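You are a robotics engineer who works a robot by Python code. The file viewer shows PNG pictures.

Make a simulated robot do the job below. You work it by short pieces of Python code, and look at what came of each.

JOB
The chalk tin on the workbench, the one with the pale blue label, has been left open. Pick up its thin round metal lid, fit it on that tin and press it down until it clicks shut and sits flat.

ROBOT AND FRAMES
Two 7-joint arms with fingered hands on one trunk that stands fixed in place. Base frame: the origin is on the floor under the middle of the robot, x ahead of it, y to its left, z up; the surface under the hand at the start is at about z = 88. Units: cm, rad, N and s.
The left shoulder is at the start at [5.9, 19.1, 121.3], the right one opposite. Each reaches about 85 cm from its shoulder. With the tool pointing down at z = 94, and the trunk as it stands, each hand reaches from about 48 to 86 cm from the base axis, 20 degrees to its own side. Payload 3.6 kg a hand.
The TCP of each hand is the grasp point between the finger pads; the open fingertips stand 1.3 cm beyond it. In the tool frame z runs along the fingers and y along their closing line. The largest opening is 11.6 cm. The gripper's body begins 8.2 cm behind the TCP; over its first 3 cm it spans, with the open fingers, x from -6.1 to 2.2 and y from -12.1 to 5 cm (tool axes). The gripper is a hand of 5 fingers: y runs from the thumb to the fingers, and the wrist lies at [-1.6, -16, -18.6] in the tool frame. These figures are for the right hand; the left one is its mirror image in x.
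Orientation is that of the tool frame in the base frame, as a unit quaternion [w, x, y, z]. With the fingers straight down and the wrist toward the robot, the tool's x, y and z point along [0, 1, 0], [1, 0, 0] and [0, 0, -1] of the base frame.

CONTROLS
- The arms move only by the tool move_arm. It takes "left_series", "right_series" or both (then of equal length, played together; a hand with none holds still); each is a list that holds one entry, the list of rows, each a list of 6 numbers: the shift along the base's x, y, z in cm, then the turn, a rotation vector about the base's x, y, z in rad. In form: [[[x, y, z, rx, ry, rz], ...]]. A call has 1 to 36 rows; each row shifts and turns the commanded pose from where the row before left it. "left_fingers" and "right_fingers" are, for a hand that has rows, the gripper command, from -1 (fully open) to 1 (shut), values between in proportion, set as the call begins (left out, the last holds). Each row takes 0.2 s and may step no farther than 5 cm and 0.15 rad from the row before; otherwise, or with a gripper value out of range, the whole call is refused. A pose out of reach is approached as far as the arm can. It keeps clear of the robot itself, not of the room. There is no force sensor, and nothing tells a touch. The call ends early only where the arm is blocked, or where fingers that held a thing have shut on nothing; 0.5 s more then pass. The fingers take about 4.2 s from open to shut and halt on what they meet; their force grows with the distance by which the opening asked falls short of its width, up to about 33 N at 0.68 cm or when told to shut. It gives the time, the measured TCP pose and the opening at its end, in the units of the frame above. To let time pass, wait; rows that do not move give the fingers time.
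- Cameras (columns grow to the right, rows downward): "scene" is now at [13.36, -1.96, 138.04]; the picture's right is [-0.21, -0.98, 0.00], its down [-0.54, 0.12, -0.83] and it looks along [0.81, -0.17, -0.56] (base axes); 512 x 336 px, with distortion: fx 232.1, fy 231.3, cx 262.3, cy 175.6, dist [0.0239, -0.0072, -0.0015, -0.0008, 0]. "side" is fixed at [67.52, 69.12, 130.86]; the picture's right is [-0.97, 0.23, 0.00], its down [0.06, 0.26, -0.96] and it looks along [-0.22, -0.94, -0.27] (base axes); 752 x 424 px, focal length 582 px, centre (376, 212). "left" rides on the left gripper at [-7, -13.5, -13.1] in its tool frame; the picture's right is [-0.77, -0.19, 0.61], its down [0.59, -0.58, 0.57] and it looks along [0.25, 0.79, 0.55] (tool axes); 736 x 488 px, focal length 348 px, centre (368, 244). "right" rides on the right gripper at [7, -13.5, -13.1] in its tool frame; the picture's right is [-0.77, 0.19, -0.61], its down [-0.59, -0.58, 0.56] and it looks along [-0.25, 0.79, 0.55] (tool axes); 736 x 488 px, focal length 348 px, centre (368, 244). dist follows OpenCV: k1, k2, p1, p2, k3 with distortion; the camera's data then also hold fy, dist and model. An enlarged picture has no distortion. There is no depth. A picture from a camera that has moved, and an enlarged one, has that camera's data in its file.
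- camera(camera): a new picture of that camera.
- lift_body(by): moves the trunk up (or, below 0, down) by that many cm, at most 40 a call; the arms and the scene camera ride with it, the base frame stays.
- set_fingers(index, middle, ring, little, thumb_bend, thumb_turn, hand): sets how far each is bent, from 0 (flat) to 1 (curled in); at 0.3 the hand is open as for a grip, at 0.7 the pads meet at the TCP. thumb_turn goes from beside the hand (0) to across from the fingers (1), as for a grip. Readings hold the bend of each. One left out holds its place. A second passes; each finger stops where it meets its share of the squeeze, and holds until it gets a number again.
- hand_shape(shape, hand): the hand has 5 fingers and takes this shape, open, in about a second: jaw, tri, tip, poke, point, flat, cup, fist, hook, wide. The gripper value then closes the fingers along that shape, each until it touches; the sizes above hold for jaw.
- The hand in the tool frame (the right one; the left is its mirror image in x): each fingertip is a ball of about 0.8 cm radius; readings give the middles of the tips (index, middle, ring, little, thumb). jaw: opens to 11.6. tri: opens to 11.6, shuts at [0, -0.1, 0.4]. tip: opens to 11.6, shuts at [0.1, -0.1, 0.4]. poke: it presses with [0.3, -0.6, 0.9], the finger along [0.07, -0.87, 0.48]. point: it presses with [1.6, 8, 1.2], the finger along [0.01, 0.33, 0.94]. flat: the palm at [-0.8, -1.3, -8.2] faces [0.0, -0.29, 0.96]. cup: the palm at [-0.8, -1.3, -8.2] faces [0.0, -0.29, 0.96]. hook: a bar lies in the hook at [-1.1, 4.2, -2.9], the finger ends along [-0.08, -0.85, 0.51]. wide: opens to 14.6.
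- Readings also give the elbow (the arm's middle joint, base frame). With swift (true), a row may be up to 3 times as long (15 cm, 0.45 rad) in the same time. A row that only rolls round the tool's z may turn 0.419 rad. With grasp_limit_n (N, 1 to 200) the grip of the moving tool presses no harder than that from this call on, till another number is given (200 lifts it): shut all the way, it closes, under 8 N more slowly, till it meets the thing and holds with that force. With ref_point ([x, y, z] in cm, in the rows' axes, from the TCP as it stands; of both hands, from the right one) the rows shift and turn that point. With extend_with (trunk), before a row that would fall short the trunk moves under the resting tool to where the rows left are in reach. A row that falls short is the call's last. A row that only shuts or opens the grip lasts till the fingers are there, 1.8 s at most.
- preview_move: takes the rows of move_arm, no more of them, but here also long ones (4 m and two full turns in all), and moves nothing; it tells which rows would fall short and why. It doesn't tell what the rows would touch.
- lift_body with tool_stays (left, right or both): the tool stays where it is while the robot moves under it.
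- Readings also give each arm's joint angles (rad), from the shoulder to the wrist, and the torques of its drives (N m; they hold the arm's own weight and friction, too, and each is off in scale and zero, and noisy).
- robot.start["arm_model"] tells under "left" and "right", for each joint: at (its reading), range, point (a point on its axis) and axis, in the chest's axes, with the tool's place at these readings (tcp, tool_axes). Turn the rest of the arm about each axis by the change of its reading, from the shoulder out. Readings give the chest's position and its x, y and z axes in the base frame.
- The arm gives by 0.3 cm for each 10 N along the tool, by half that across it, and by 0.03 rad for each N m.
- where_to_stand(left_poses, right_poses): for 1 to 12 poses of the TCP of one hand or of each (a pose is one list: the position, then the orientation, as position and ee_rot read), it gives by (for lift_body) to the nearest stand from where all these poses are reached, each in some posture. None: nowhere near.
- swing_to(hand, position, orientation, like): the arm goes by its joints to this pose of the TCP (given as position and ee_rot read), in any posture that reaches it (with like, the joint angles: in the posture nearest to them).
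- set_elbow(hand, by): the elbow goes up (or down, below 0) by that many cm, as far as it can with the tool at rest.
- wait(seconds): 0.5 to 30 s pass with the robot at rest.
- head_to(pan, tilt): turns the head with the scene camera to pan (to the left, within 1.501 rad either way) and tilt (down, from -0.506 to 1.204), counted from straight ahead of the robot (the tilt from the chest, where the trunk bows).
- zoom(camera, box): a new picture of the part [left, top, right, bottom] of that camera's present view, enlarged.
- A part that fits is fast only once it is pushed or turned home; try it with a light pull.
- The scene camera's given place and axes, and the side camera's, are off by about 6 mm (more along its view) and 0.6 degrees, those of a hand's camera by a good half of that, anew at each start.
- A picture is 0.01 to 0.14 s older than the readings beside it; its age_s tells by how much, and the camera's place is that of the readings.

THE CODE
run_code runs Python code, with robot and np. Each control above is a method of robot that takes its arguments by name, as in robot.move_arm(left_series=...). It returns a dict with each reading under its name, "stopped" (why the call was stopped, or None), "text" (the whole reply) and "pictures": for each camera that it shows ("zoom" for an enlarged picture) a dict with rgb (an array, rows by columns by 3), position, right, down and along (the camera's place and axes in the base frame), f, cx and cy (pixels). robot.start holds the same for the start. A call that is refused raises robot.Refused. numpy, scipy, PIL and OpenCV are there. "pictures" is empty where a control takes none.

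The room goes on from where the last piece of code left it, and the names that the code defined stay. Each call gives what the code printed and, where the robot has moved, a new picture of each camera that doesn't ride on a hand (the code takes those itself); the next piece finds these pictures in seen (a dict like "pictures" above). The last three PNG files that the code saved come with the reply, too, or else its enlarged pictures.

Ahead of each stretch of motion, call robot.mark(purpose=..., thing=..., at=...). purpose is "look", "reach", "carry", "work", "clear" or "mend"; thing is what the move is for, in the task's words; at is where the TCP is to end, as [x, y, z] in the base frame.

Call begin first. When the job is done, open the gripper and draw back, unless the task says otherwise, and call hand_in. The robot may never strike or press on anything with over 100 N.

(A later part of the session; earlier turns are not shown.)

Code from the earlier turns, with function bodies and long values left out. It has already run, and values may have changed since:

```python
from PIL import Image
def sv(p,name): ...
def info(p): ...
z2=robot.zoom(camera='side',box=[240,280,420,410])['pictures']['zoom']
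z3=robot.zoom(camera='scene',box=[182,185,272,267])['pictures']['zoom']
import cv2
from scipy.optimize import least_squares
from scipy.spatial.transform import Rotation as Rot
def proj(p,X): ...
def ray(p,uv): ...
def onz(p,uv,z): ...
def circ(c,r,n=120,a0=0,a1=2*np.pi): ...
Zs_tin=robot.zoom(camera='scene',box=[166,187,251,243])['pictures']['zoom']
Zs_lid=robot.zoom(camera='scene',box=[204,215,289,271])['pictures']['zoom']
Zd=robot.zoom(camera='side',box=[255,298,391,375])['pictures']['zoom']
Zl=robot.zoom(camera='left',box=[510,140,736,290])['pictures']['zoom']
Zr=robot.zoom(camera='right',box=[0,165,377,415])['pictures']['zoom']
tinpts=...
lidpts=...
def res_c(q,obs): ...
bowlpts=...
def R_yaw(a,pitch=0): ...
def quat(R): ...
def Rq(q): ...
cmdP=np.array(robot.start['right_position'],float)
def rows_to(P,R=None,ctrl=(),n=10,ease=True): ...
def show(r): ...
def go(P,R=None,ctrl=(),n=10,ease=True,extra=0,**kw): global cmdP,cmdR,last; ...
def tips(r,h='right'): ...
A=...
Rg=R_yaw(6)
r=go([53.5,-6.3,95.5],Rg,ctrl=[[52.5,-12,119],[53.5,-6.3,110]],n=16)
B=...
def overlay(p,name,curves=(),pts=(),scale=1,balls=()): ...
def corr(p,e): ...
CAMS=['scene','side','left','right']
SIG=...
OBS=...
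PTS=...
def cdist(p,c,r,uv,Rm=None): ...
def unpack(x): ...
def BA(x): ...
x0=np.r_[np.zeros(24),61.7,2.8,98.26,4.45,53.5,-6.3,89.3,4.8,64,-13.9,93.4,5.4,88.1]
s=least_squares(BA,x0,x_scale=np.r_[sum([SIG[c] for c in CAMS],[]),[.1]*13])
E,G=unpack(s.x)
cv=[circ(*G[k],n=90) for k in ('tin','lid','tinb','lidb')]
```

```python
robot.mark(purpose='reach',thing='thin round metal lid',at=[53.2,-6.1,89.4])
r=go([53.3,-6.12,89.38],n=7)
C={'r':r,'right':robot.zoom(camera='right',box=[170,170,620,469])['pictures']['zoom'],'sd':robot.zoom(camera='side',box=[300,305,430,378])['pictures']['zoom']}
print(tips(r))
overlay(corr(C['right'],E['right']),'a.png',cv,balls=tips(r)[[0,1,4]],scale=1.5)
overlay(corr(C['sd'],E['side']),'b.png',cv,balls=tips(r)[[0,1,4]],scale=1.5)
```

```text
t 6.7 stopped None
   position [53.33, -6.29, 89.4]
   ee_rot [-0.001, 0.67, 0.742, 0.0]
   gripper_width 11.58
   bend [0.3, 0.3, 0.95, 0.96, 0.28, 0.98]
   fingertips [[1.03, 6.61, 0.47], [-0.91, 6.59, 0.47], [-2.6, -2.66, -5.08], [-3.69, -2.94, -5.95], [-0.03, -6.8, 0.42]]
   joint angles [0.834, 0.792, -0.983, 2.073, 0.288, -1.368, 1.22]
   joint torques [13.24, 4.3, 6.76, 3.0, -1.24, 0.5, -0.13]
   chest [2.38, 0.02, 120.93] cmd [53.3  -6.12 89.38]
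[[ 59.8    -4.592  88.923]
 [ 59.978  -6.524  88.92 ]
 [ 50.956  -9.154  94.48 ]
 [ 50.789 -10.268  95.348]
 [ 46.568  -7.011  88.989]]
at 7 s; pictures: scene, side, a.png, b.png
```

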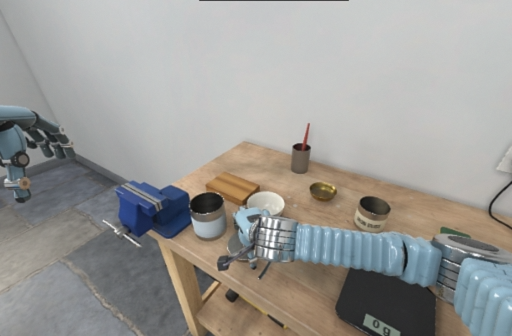

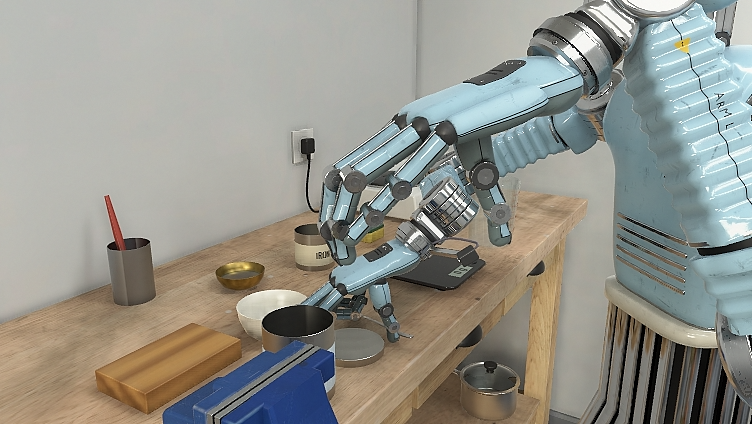

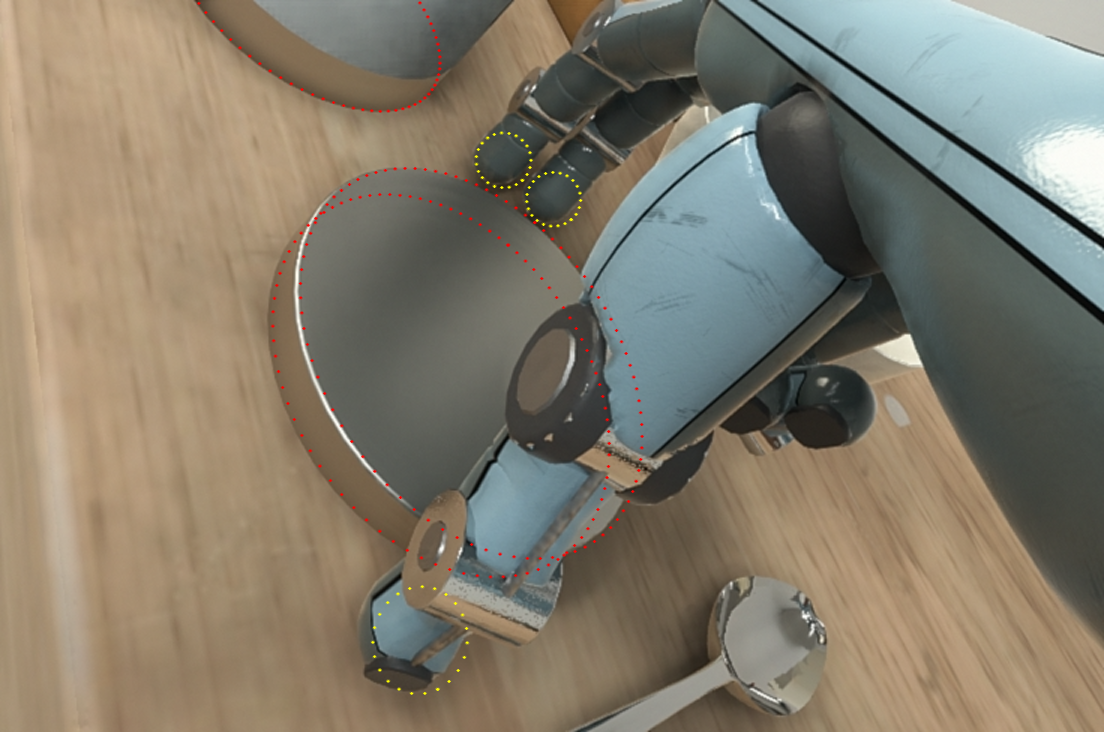

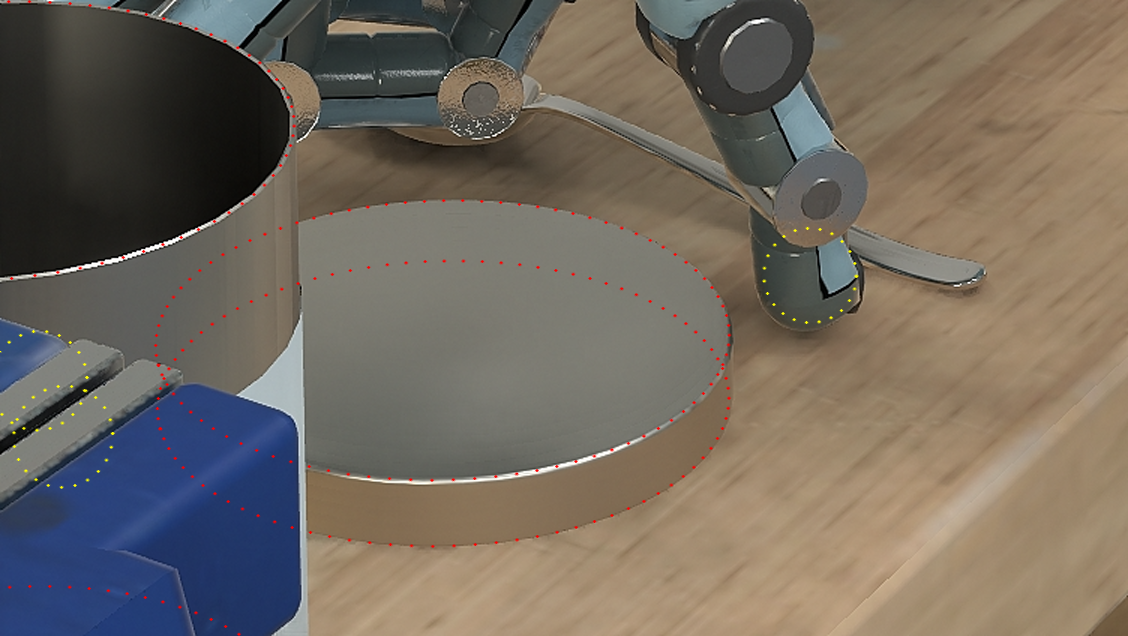

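```python
r=go([53.25,-5.93,89.36],n=2,extra=6,right_fingers=1,grasp_limit_n=12)
D={'r':r,'right':robot.zoom(camera='right',box=[170,170,620,469])['pictures']['zoom'],'sd':robot.zoom(camera='side',box=[300,305,430,378])['pictures']['zoom']}
print(tips(r)); print(r['text'])
overlay(corr(D['right'],E['right']),'a.png',cv,balls=tips(r)[[0,1,4]],scale=1.5)
overlay(corr(D['sd'],E['side']),'b.png',cv,balls=tips(r)[[0,1,4]],scale=1.5)
```

```text
t 9.4 stopped None
   position [53.16, -6.15, 89.5]
   ee_rot [-0.002, 0.67, 0.743, -0.001]
   gripper_width 9.4
   bend [0.39, 0.39, 1.0, 1.0, 0.37, 0.99]
   fingertips [[0.92, 5.22, 0.5], [-0.94, 5.22, 0.39], [-2.62, -2.58, -6.53], [-3.8, -2.73, -7.18], [-0.15, -5.59, 0.57]]
   joint angles [0.838, 0.785, -0.983, 2.073, 0.291, -1.379, 1.22]
   joint torques [12.05, 4.49, 5.45, 2.68, -0.7, 0.32, -0.12]
   chest [2.37, 0.01, 120.93] cmd [53.25 -5.93 89.36]
[[ 58.255  -4.696  88.98 ]
 [ 58.447  -6.547  89.087]
 [ 50.892  -9.03   96.036]
 [ 50.867 -10.22   96.685]
 [ 47.613  -6.875  88.953]]
time_s: 9.4
left_position: [53.48, 26.98, 116.15]
left_ee_rot: [0.001, 0.707, 0.707, 0.0]
left_gripper_width: 11.6
left_shape: jaw
left_bend: [0.3, 0.3, 0.3, 0.3, 0.3, 0.98]
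left_fingertips: [[-0.92, 6.59, 0.52], [0.97, 6.61, 0.52], [2.79, 6.58, 0.08], [4.39, 6.59, -2.01], [-0.06, -6.78, 0.48]]
left_joint angles: [0.86, 0.815, 0.157, 2.075, 0.775, -1.974, 0.452]
left_joint torques: [8.39, 7.72, 3.32, 2.51, -0.2, 1.95, 0.11]
left_elbow: [27.19, 38.91, 109.42]
right_position: [53.16, -6.15, 89.5]
right_ee_rot: [-0.002, 0.67, 0.743, -0.001]
right_gripper_width: 9.4
right_shape: tri
right_bend: [0.39, 0.39, 1.0, 1.0, 0.37, 0.99]
right_fingertips: [[0.92, 5.22, 0.5], [-0.94, 5.22, 0.39], [-2.62, -2.58, -6.53], [-3.8, -2.73, -7.18], [-0.15, -5.59, 0.57]]
right_joint angles: [0.838, 0.785, -0.983, 2.073, 0.291, -1.379, 1.22]
right_joint torques: [12.05, 4.49, 5.45, 2.68, -0.7, 0.32, -0.12]
right_elbow: [27.02, -36.44, 106.18]
right joints allow a turn about the tool's z of: [0.698, -0.698]
trunk travel left (down, up): [-40.2, 36.1]
chest position: [2.37, 0.01, 120.93]
chest axes: [[0.9969, 0.0, -0.0782], [0.0, 1.0, -0.0001], [0.0782, 0.0001, 0.9969]]
head pan, tilt: [-0.211, 0.588]
at 9 s; pictures: scene, side, a.png, b.png
```

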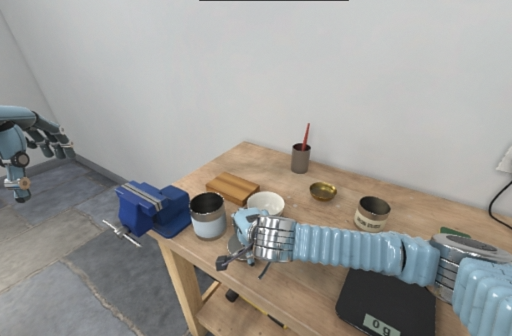

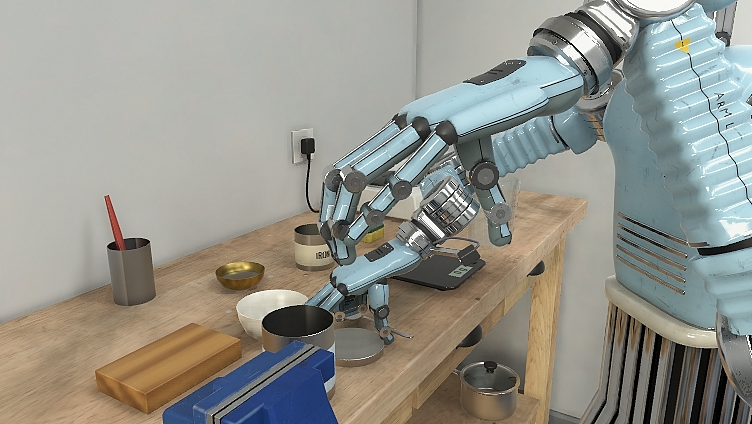

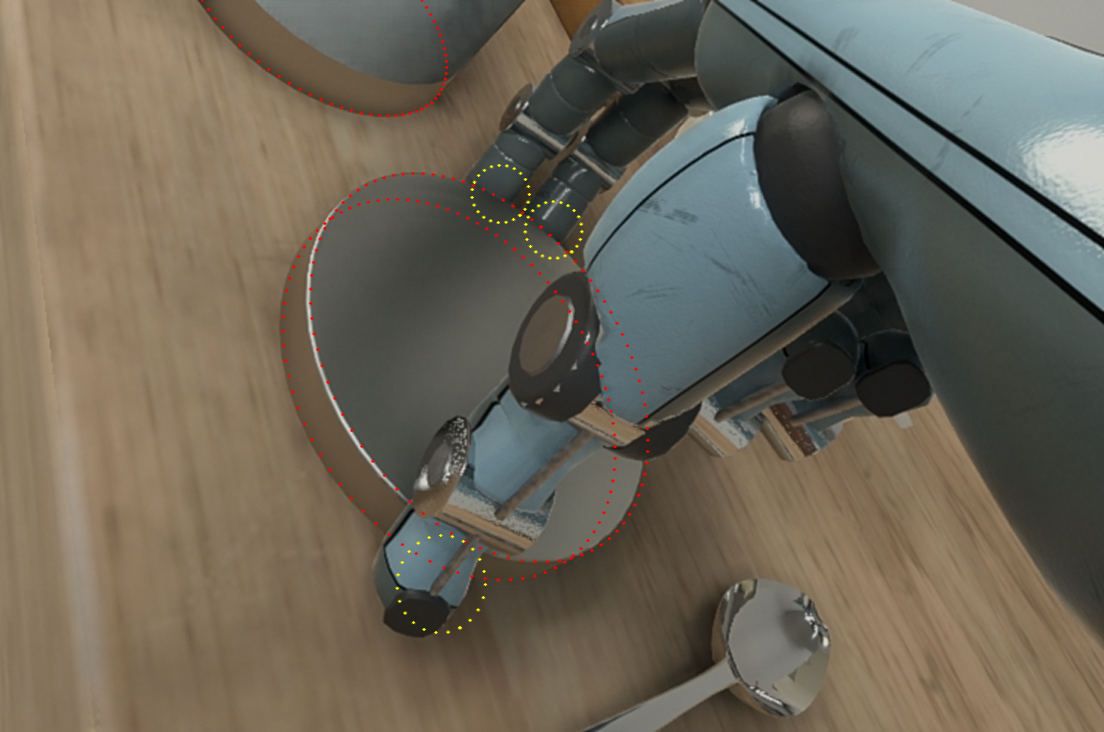

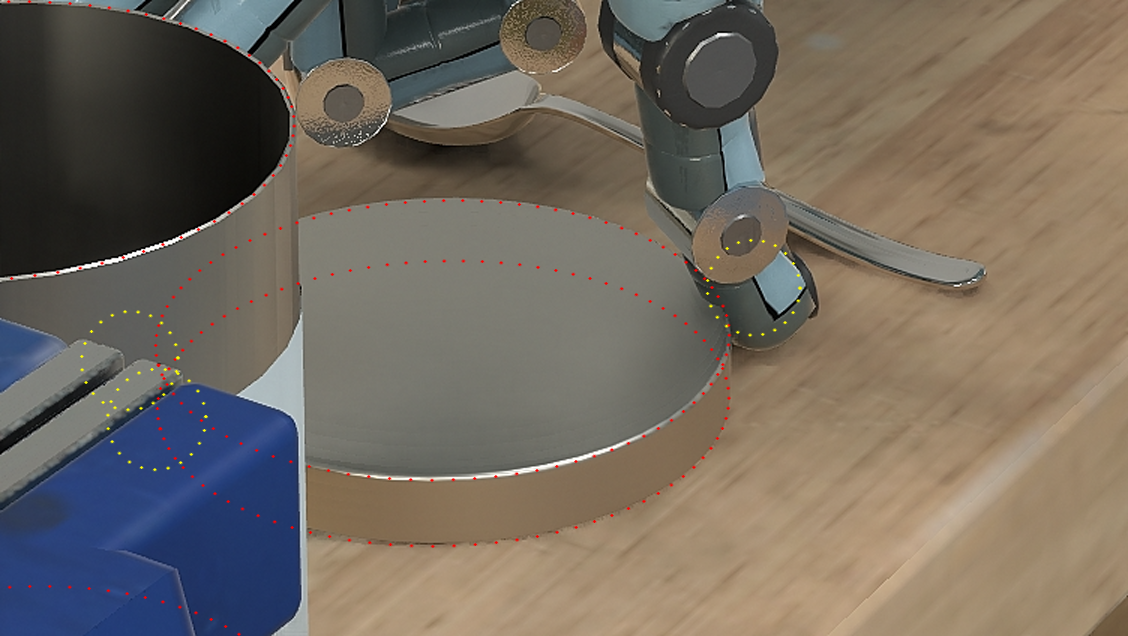

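```python
robot.mark(purpose='carry',thing='thin round metal lid',at=[61.6,2.7,98.8])
r=go([53.25,-5.93,90.6],n=4)
F={'r':r,'right':robot.zoom(camera='right',box=[170,170,620,469])['pictures']['zoom'],'sd':robot.zoom(camera='side',box=[300,300,430,373])['pictures']['zoom']}
print(tips(r))
dz=np.array(r['right_position'])-np.array(D['r']['right_position'])
cv2_=[circ(G['lid'][0]+dz,G['lid'][1],90),circ(G['lidb'][0]+dz,G['lid'][1],90)]
overlay(corr(F['right'],E['right']),'a.png',cv2_,balls=tips(r)[[0,1,4]],scale=1.5)
overlay(corr(F['sd'],E['side']),'b.png',cv2_,balls=tips(r)[[0,1,4]],scale=1.5)
```

```text
t 10.7 stopped None
   position [53.17, -6.03, 90.57]
   ee_rot [-0.002, 0.67, 0.743, 0.0]
   gripper_width 8.2
   bend [0.44, 0.43, 1.0, 1.0, 0.41, 0.99]
   fingertips [[0.87, 4.55, 0.47], [-0.96, 4.59, 0.52], [-2.59, -2.52, -6.57], [-3.8, -2.73, -7.18], [0.08, -4.65, 0.59]]
   joint angles [0.852, 0.792, -0.965, 2.094, 0.314, -1.401, 1.215]
   joint torques [13.37, 4.17, 6.04, 2.46, -0.85, 0.29, -0.15]
   chest [2.37, 0.01, 120.93] cmd [53.25 -5.93 90.6 ]
[[ 57.605  -4.694  90.09 ]
 [ 57.833  -6.51   90.035]
 [ 50.95   -8.883  97.139]
 [ 50.867 -10.11   97.746]
 [ 48.535  -6.428  89.993]]
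at 11 s; pictures: scene, side, a.png, b.png
```

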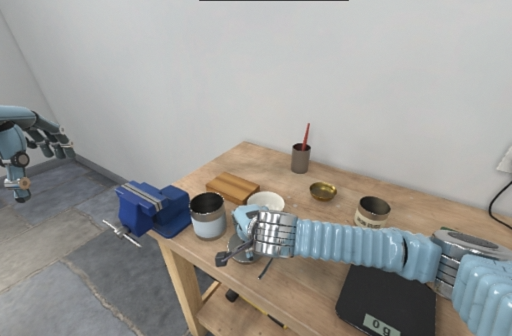

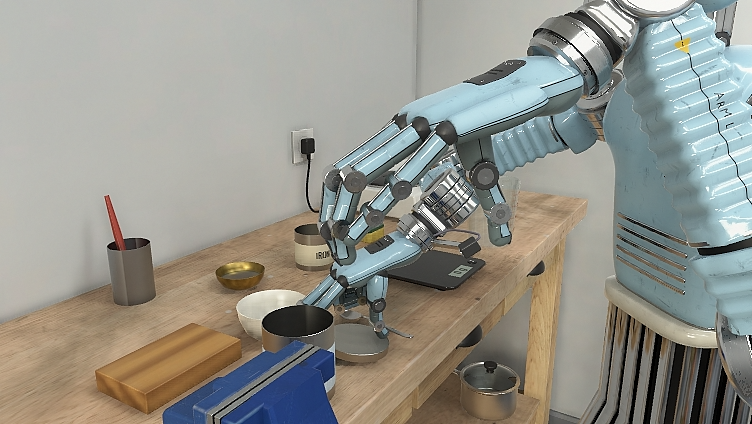

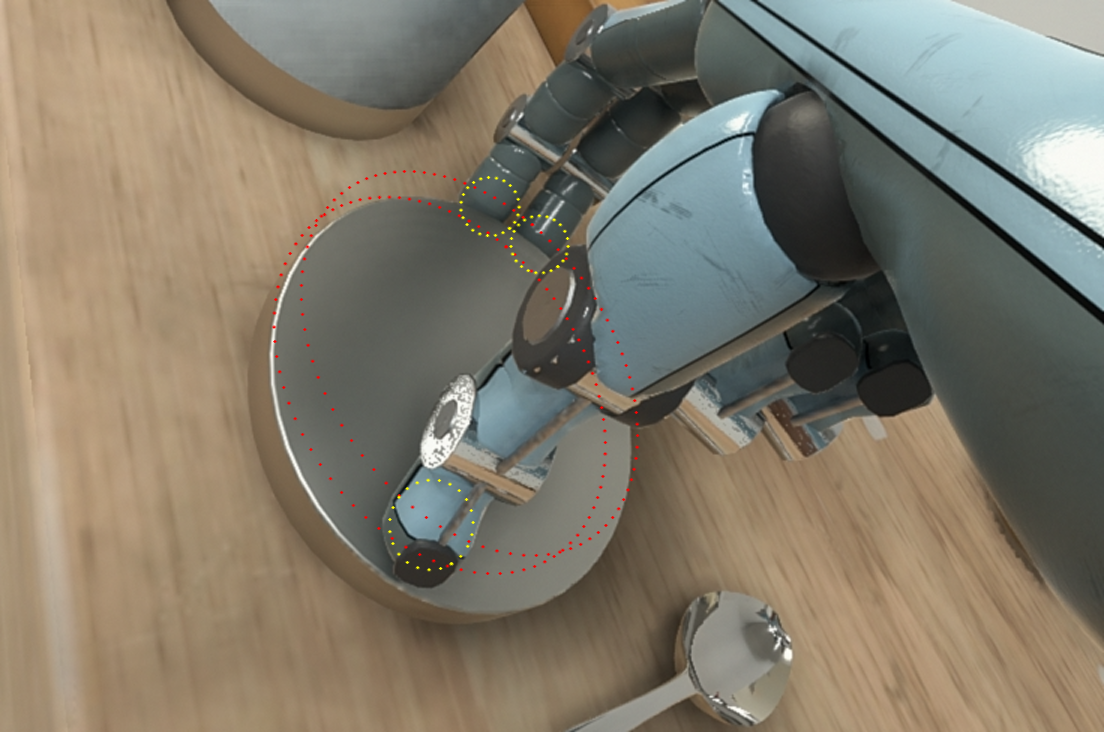

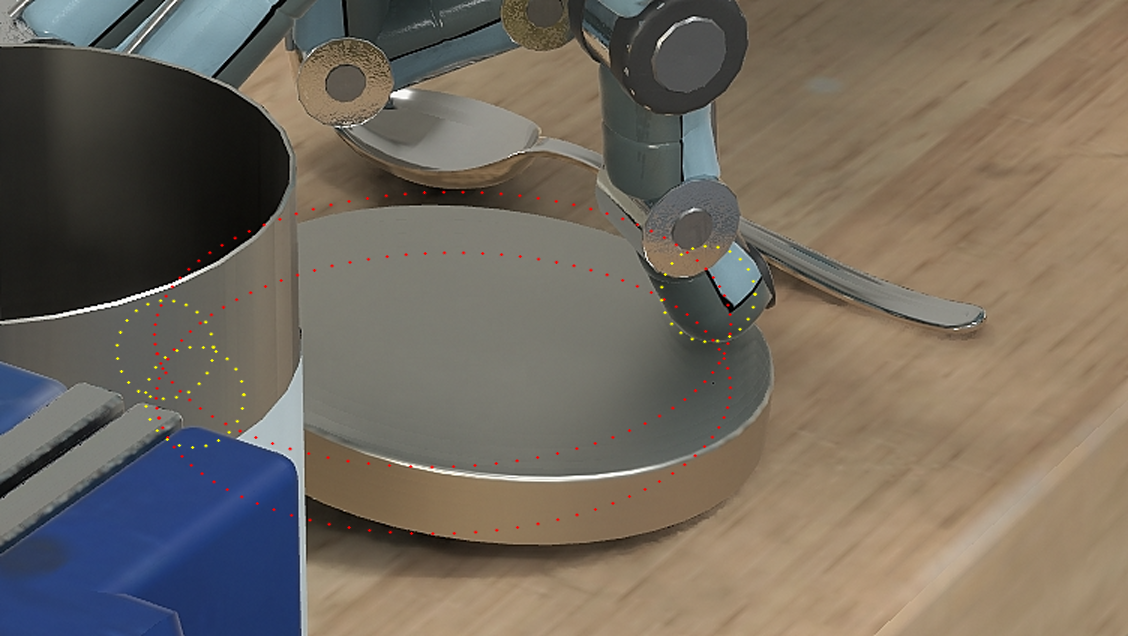

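```python
robot.mark(purpose='mend',thing='thin round metal lid',at=[52.6,-6.1,89.3])
r=go(cmdP,n=1,extra=2,right_fingers=-0.83)
H={'r':r,'right':robot.zoom(camera='right',box=[170,170,620,469])['pictures']['zoom'],'sd':robot.zoom(camera='side',box=[300,300,430,373])['pictures']['zoom']}
print(tips(r))
overlay(corr(H['right'],E['right']),'a.png',[],balls=tips(r)[[0,1,4]],scale=1.5)
overlay(corr(H['sd'],E['side']),'b.png',[],balls=tips(r)[[0,1,4]],scale=1.5)
```

```text
t 12.4 stopped None
   position [53.21, -5.92, 90.58]
   ee_rot [-0.001, 0.67, 0.742, 0.001]
   gripper_width 10.57
   bend [0.34, 0.33, 0.95, 0.96, 0.34, 0.98]
   fingertips [[0.84, 6.04, 0.56], [-0.89, 6.09, 0.5], [-2.53, -2.71, -5.25], [-3.62, -2.91, -5.96], [-0.05, -6.2, 0.4]]
   joint angles [0.85, 0.792, -0.967, 2.094, 0.311, -1.4, 1.215]
   joint torques [13.67, 4.71, 6.9, 2.98, -1.2, 0.46, -0.09]
   chest [2.38, 0.01, 120.93] cmd [53.25 -5.93 90.6 ]
[[59.133 -4.468 90.023]
 [59.359 -6.185 90.078]
 [50.772 -8.727 95.822]
 [50.684 -9.834 96.529]
 [47.047 -6.599 90.179]]
at 12 s; pictures: scene, side, a.png, b.png
```

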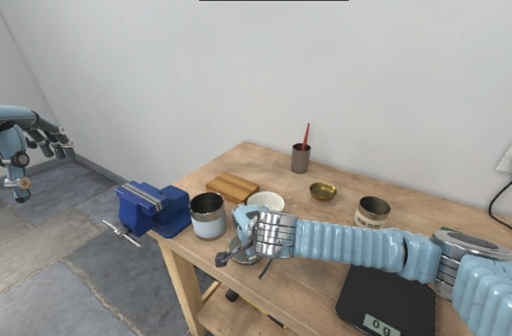

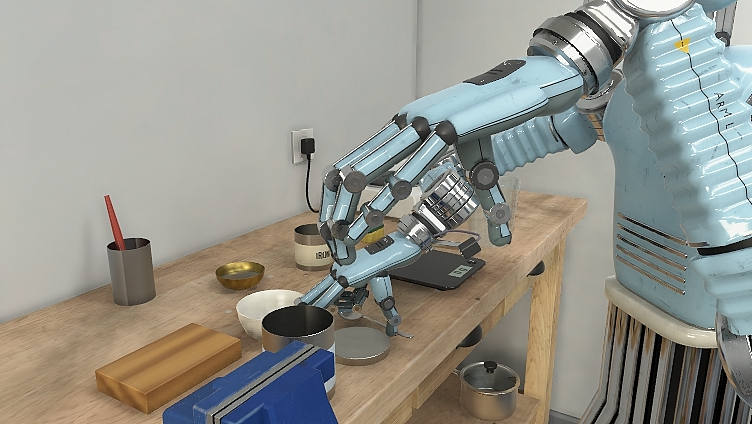

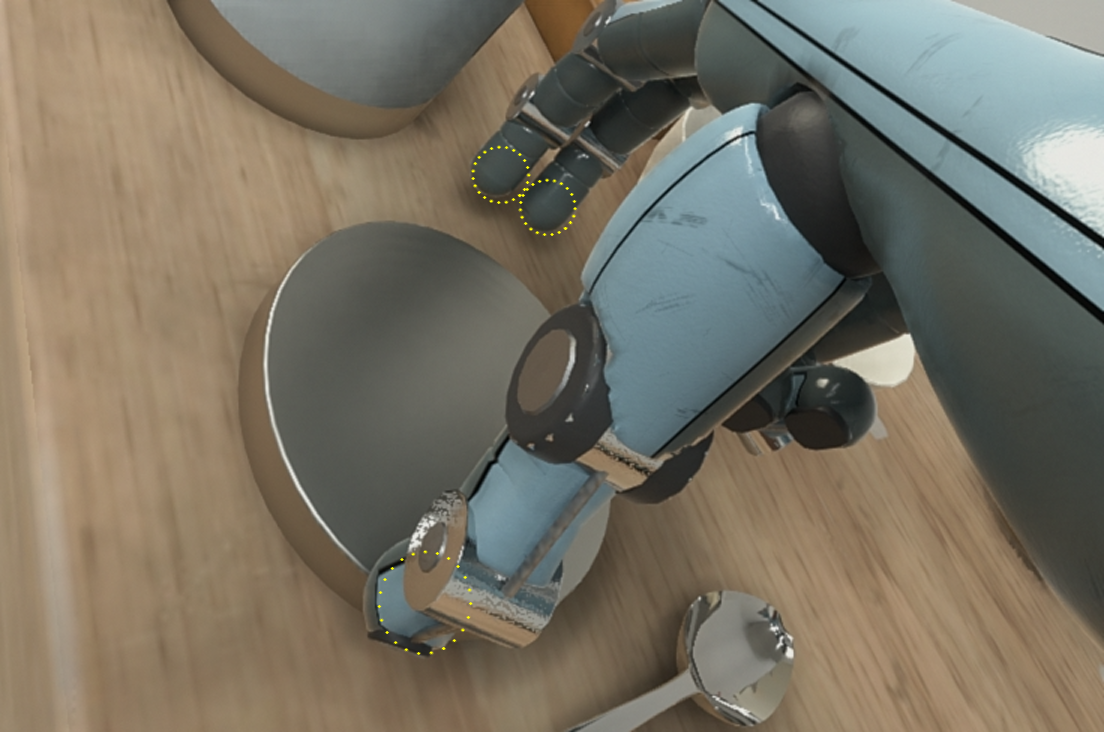

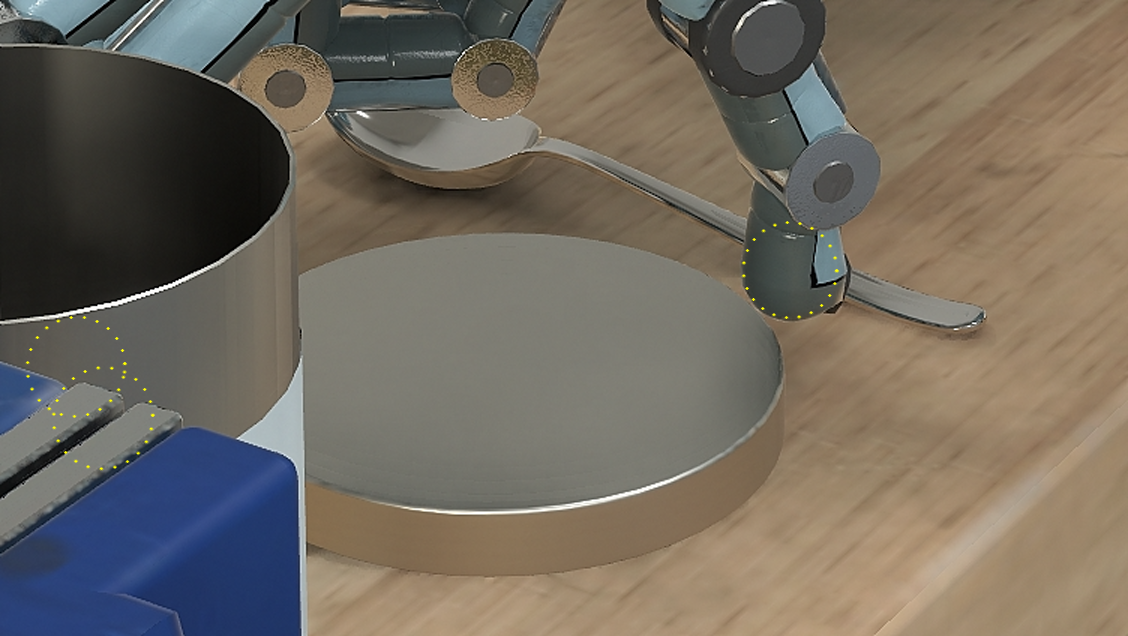

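```python
obs=[(corr(H['right'],E['right']),np.array([(266,360),(285,278),(330,235),(390,221),(460,238),(530,293),(283,450),(325,523),(360,563)])/1.5),
(corr(H['sd'],E['side']),np.array([(783,370),(500,233),(320,266),(680,265),(320,484),(480,513),(650,488),(740,440)])/1.5)]
for o in obs:
    t=least_squares(lambda q:cdist(o[0],[q[0],q[1],89.18],4.817,o[1]),[52.4,-6]); print(t.x,t.fun)
```

```text
[52.266 -6.162] [ 0.008  0.03  -0.016 -0.027 -0.011 -0.068  0.007 -0.038 -0.027]
[52.25  -6.273] [ 0.019  0.022  0.006 -0.011 -0.003  0.027  0.007 -0.024]
at 12 s; pictures: none, as the robot has not moved
```

```python
robot.mark(purpose='mend',thing='thin round metal lid',at=[52.26,-6.2,89.3])
r=go([52.24,-6.2,89.31],ctrl=[[52.2,-6.2,90.8],[52.2,-6.2,90.5]],n=6)
print(tips(r))
r=go(cmdP,n=1,extra=3,right_fingers=1,grasp_limit_n=3)
I={'r':r,'right':robot.zoom(camera='right',box=[170,170,620,469])['pictures']['zoom'],'sd':robot.zoom(camera='side',box=[300,300,430,373])['pictures']['zoom']}
print(tips(r))
cv2_=[circ([52.26,-6.2,89.18],4.817,90),circ([52.26,-6.2,88],4.817,90)]
overlay(corr(I['right'],E['right']),'a.png',cv2_,balls=tips(r)[[0,1,4]],scale=1.5)
overlay(corr(I['sd'],E['side']),'b.png',cv2_,balls=tips(r)[[0,1,4]],scale=1.5)
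```

```text
t 13.9 stopped None
   position [52.09, -6.23, 89.44]
   ee_rot [0.0, 0.67, 0.742, 0.002]
   gripper_width 10.57
   bend [0.34, 0.33, 0.95, 0.96, 0.34, 0.98]
   fingertips [[0.84, 6.04, 0.56], [-0.87, 6.1, 0.39], [-2.53, -2.71, -5.25], [-3.62, -2.91, -5.96], [-0.05, -6.2, 0.4]]
   joint angles [0.81, 0.796, -0.981, 2.115, 0.265, -1.396, 1.23]
   joint torques [12.04, 4.02, 5.73, 3.27, -0.92, 0.36, -0.08]
   chest [2.35, 0.01, 120.93] cmd [52.24 -6.2  89.31]
[[ 58.015  -4.778  88.9  ]
 [ 58.248  -6.474  89.066]
 [ 49.637  -9.038  94.675]
 [ 49.547 -10.145  95.382]
 [ 45.928  -6.909  89.021]]
t 15.5 stopped None
   position [52.11, -6.28, 89.34]
   ee_rot [-0.001, 0.67, 0.743, 0.0]
   gripper_width 9.38
   bend [0.39, 0.39, 0.98, 0.99, 0.37, 0.98]
   fingertips [[0.9, 5.16, 0.54], [-0.93, 5.3, 0.48], [-2.56, -2.63, -5.68], [-3.67, -2.89, -6.56], [0.02, -5.91, 0.61]]
   joint angles [0.812, 0.794, -0.979, 2.117, 0.272, -1.398, 1.229]
   joint torques [11.71, 4.56, 5.55, 2.35, -0.89, 0.22, -0.15]
   chest [2.35, 0.02, 120.93] cmd [52.24 -6.2  89.31]
[[ 57.149  -4.852  88.794]
 [ 57.477  -6.658  88.852]
 [ 49.766  -9.105  95.02 ]
 [ 49.623 -10.237  95.898]
 [ 46.229  -6.868  88.738]]
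at 16 s; pictures: scene, side, a.png, b.png
```

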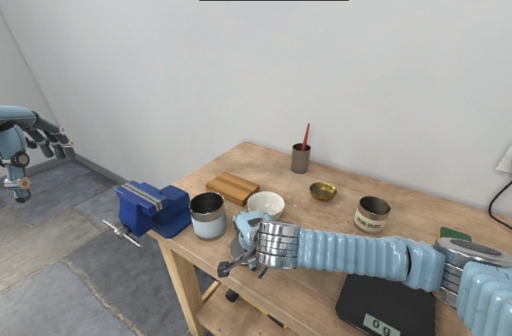

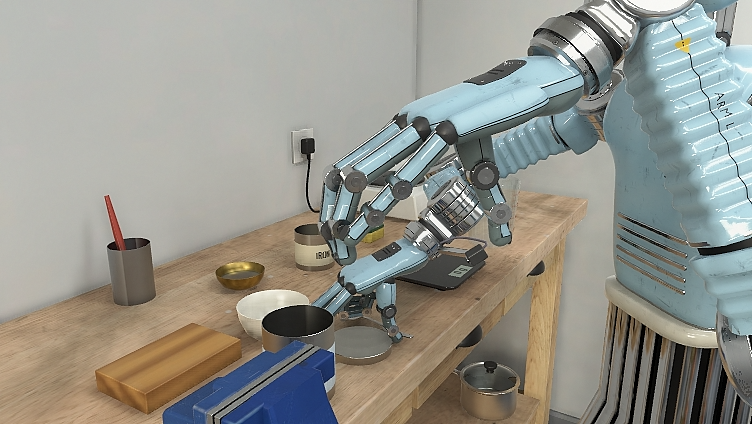

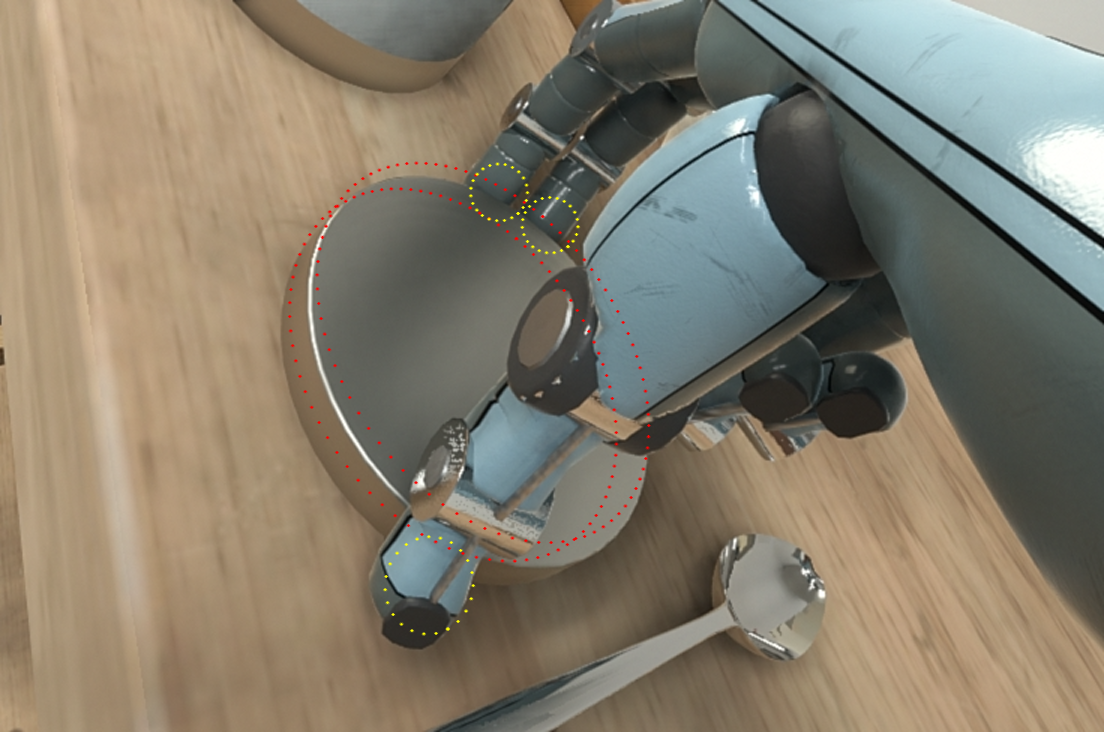

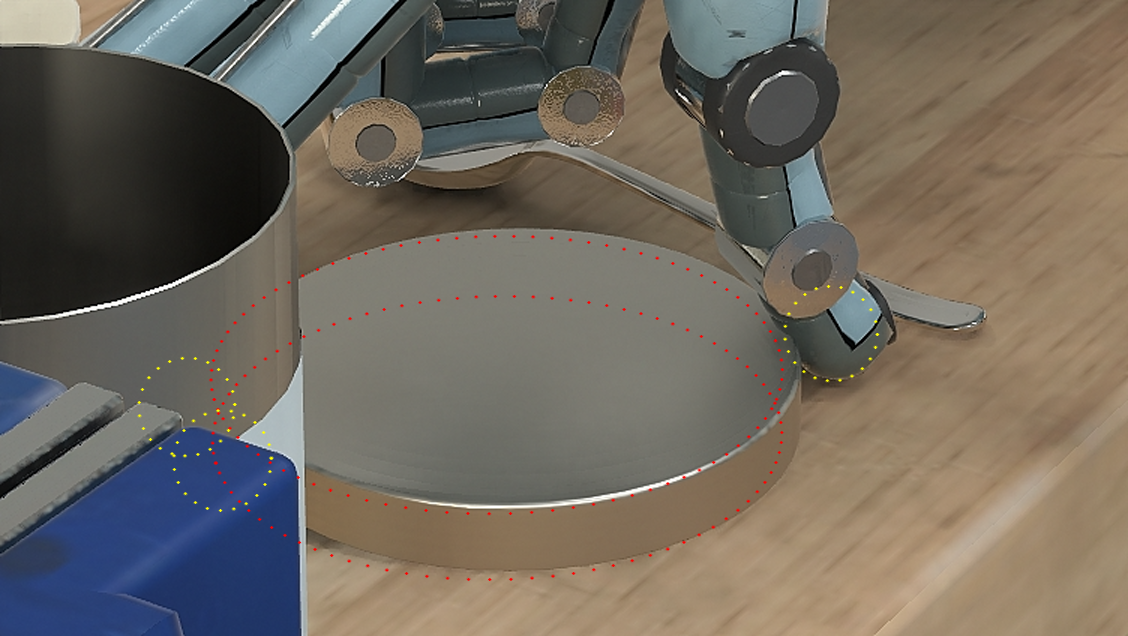

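```python
r=robot.set_fingers(thumb_bend=0.33,hand='right'); show(r)
J0={'r':r,'sd':robot.zoom(camera='side',box=[300,300,430,373])['pictures']['zoom']}
overlay(corr(J0['sd'],E['side']),'c.png',[],balls=tips(r)[[0,1,4]],scale=1.5)
r=robot.set_fingers(index=0.44,middle=0.44,hand='right'); show(r)
J={'r':r,'right':robot.zoom(camera='right',box=[170,170,620,469])['pictures']['zoom'],'sd':robot.zoom(camera='side',box=[300,300,430,373])['pictures']['zoom']}
print(tips(r))
overlay(corr(J['right'],E['right']),'a.png',[],balls=tips(r)[[0,1,4]],scale=1.5)
overlay(corr(J['sd'],E['side']),'b.png',[],balls=tips(r)[[0,1,4]],scale=1.5)
```

```text
t 16.8 stopped None
   position [52.11, -6.29, 89.32]
   ee_rot [0.001, 0.67, 0.743, 0.003]
   gripper_width 10.2
   bend [0.4, 0.39, 0.98, 0.99, 0.37, 0.98]
   fingertips [[0.9, 5.16, 0.54], [-0.93, 5.3, 0.48], [-2.51, -2.66, -5.68], [-3.67, -2.89, -6.56], [0.03, -6.47, 0.27]]
   joint angles [0.808, 0.796, -0.983, 2.119, 0.262, -1.396, 1.23]
   joint torques [11.76, 4.86, 5.41, 2.43, -0.81, 0.13, -0.11]
   chest [2.35, 0.02, 120.93] cmd [52.24 -6.2  89.31]
t 18.1 stopped None
   position [52.16, -6.3, 89.3]
   ee_rot [0.001, 0.67, 0.743, 0.003]
   gripper_width 10.71
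   bend [0.4, 0.4, 0.98, 0.99, 0.37, 0.98]
   fingertips [[0.87, 5.12, 0.53], [-0.9, 5.21, 0.34], [-2.51, -2.66, -5.68], [-3.67, -2.89, -6.56], [-0.12, -7.11, 0.17]]
   joint angles [0.808, 0.796, -0.981, 2.117, 0.262, -1.395, 1.23]
   joint torques [11.51, 4.52, 5.35, 2.43, -0.63, 0.1, -0.11]
   chest [2.36, 0.02, 120.93] cmd [52.24 -6.2  89.31]
[[ 57.166  -4.905  88.802]
 [ 57.437  -6.657  88.988]
 [ 49.742  -9.088  94.958]
 [ 49.628 -10.269  95.834]
 [ 45.101  -7.151  89.089]]
at 18 s; pictures: scene, side, c.png, a.png, b.png
```

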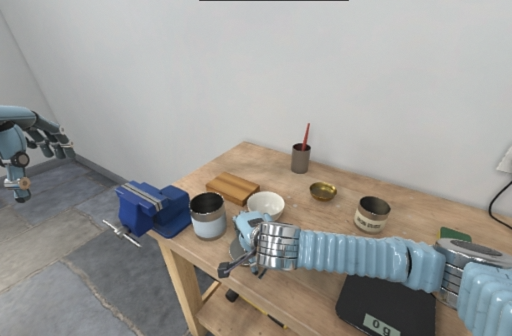

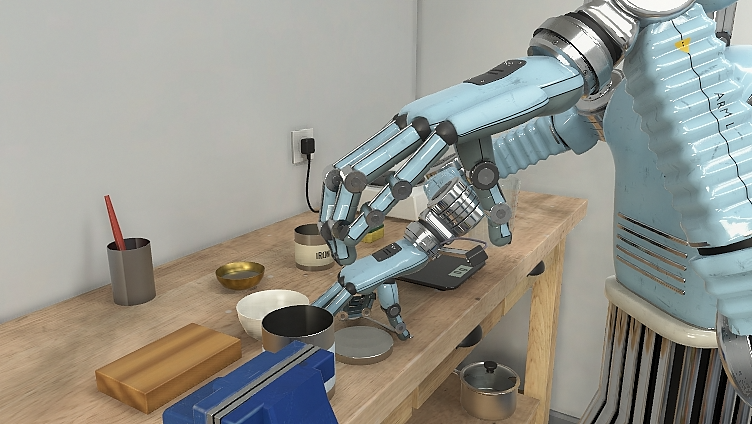

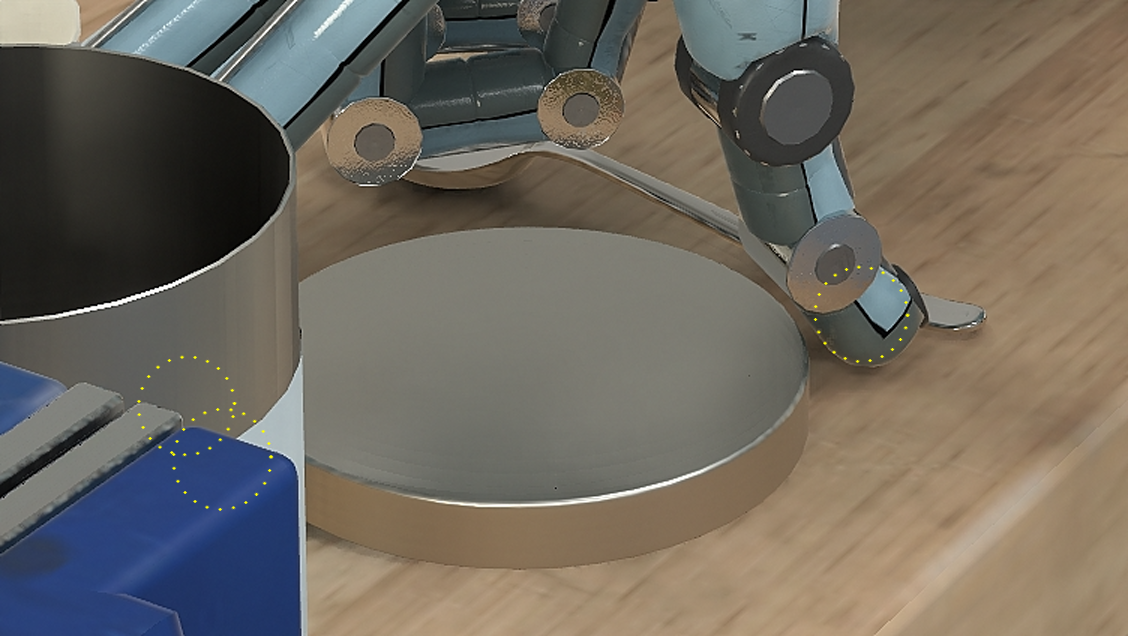

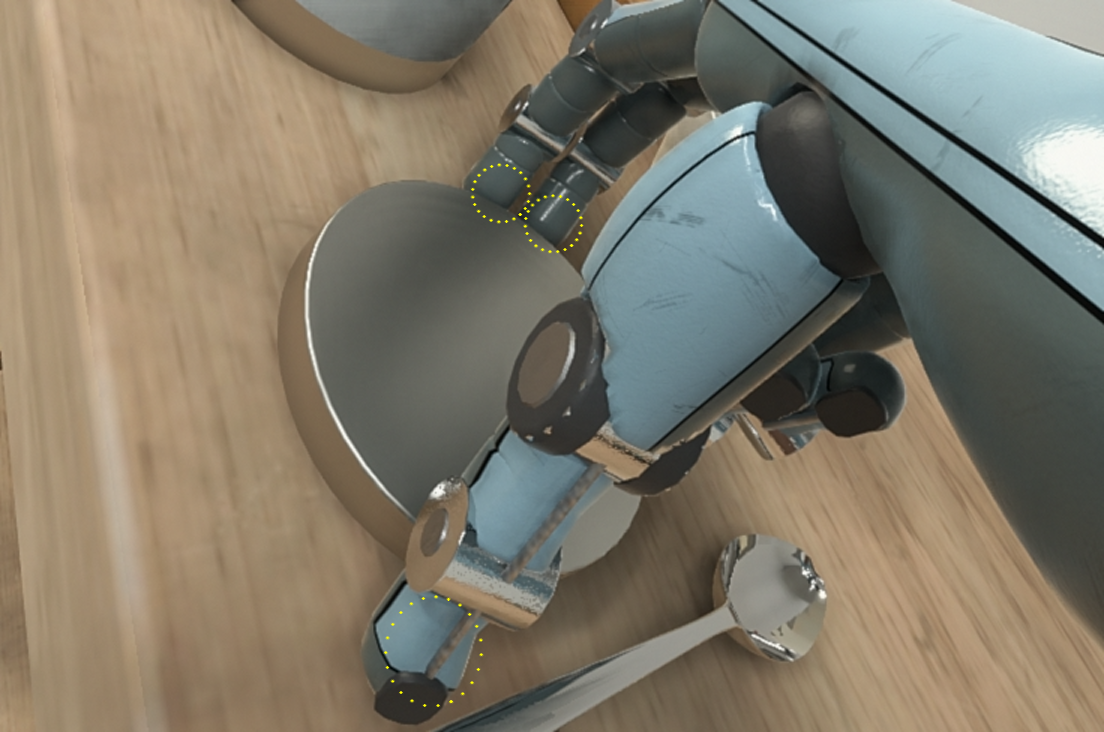

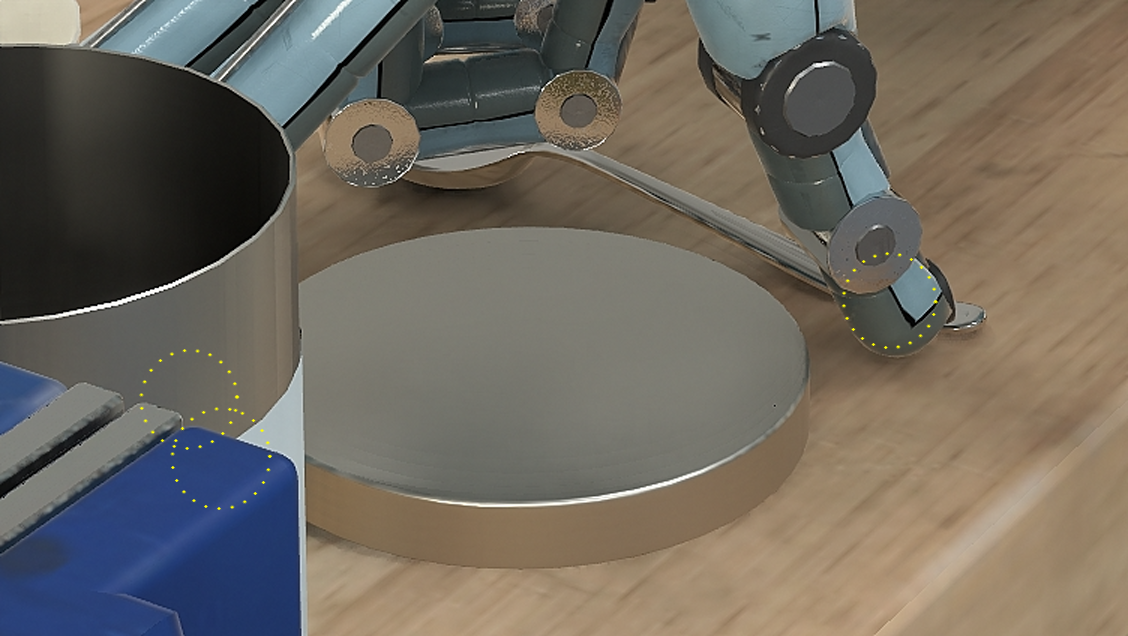

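```python
import time
r=robot.zoom(camera='side',box=[300,300,430,373]); print(r['text']); sv(r['pictures']['zoom'],'a.png')
r=robot.camera(camera='right'); print(r['text']); sv(r['pictures']['right'],'b.png')
```

```text
5.78 times; it has an f, cx and cy of its own
taken
at 18 s; pictures: a.png, b.png
```

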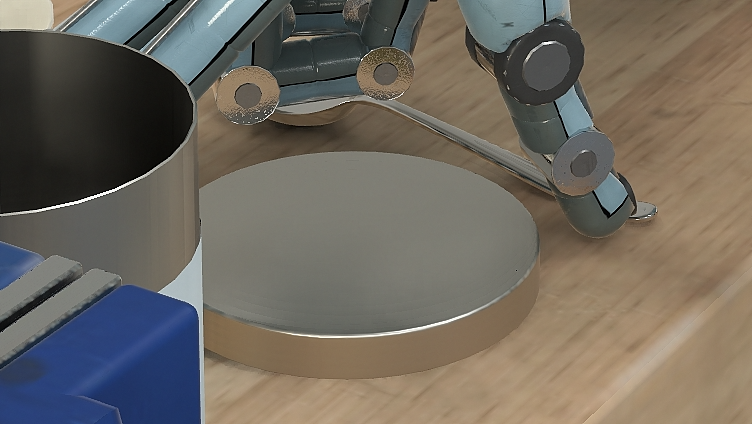

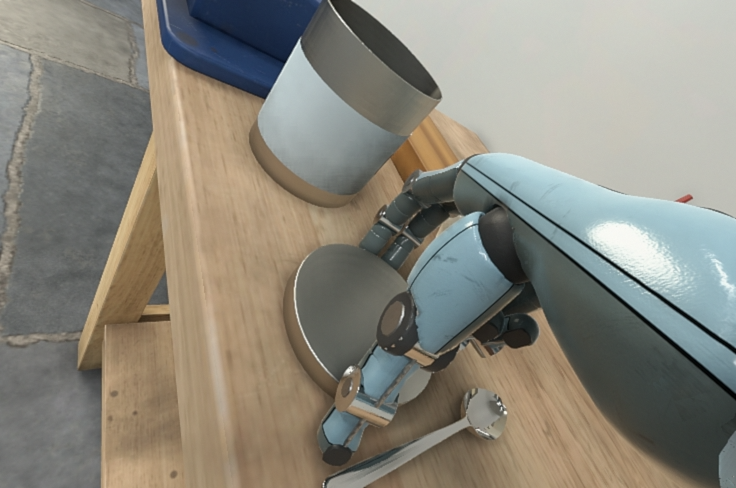

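```python
r=go(cmdP,n=1,extra=0,right_fingers=-0.83,grasp_limit_n=8)
K={'r':r,'right':robot.zoom(camera='right',box=[170,170,620,469])['pictures']['zoom'],'sd':robot.zoom(camera='side',box=[300,300,430,373])['pictures']['zoom']}
print(tips(r))
overlay(corr(K['right'],E['right']),'a.png',[],balls=tips(r)[[0,1,4]],scale=1.5)
overlay(corr(K['sd'],E['side']),'b.png',[],balls=tips(r)[[0,1,4]],scale=1.5)
```

```text
t 19.6 stopped None
   position [52.13, -6.27, 89.27]
   ee_rot [0.0, 0.67, 0.743, 0.002]
   gripper_width 10.84
   bend [0.33, 0.31, 0.95, 0.96, 0.0, 0.98]
   fingertips [[0.91, 6.17, 0.39], [-0.94, 6.39, 0.43], [-2.61, -2.62, -5.17], [-3.75, -2.79, -6.05], [0.02, -6.26, 0.38]]
   joint angles [0.808, 0.794, -0.983, 2.117, 0.264, -1.396, 1.23]
   joint torques [12.78, 4.16, 5.96, 2.64, -0.81, 0.39, -0.14]
   chest [2.37, 0.01, 120.93] cmd [52.24 -6.2  89.31]
[[ 58.174  -4.728  88.901]
 [ 58.584  -6.545  88.856]
 [ 49.779  -9.151  94.425]
 [ 49.725 -10.305  95.302]
 [ 45.902  -6.894  88.871]]
at 20 s; pictures: scene, side, a.png, b.png
```

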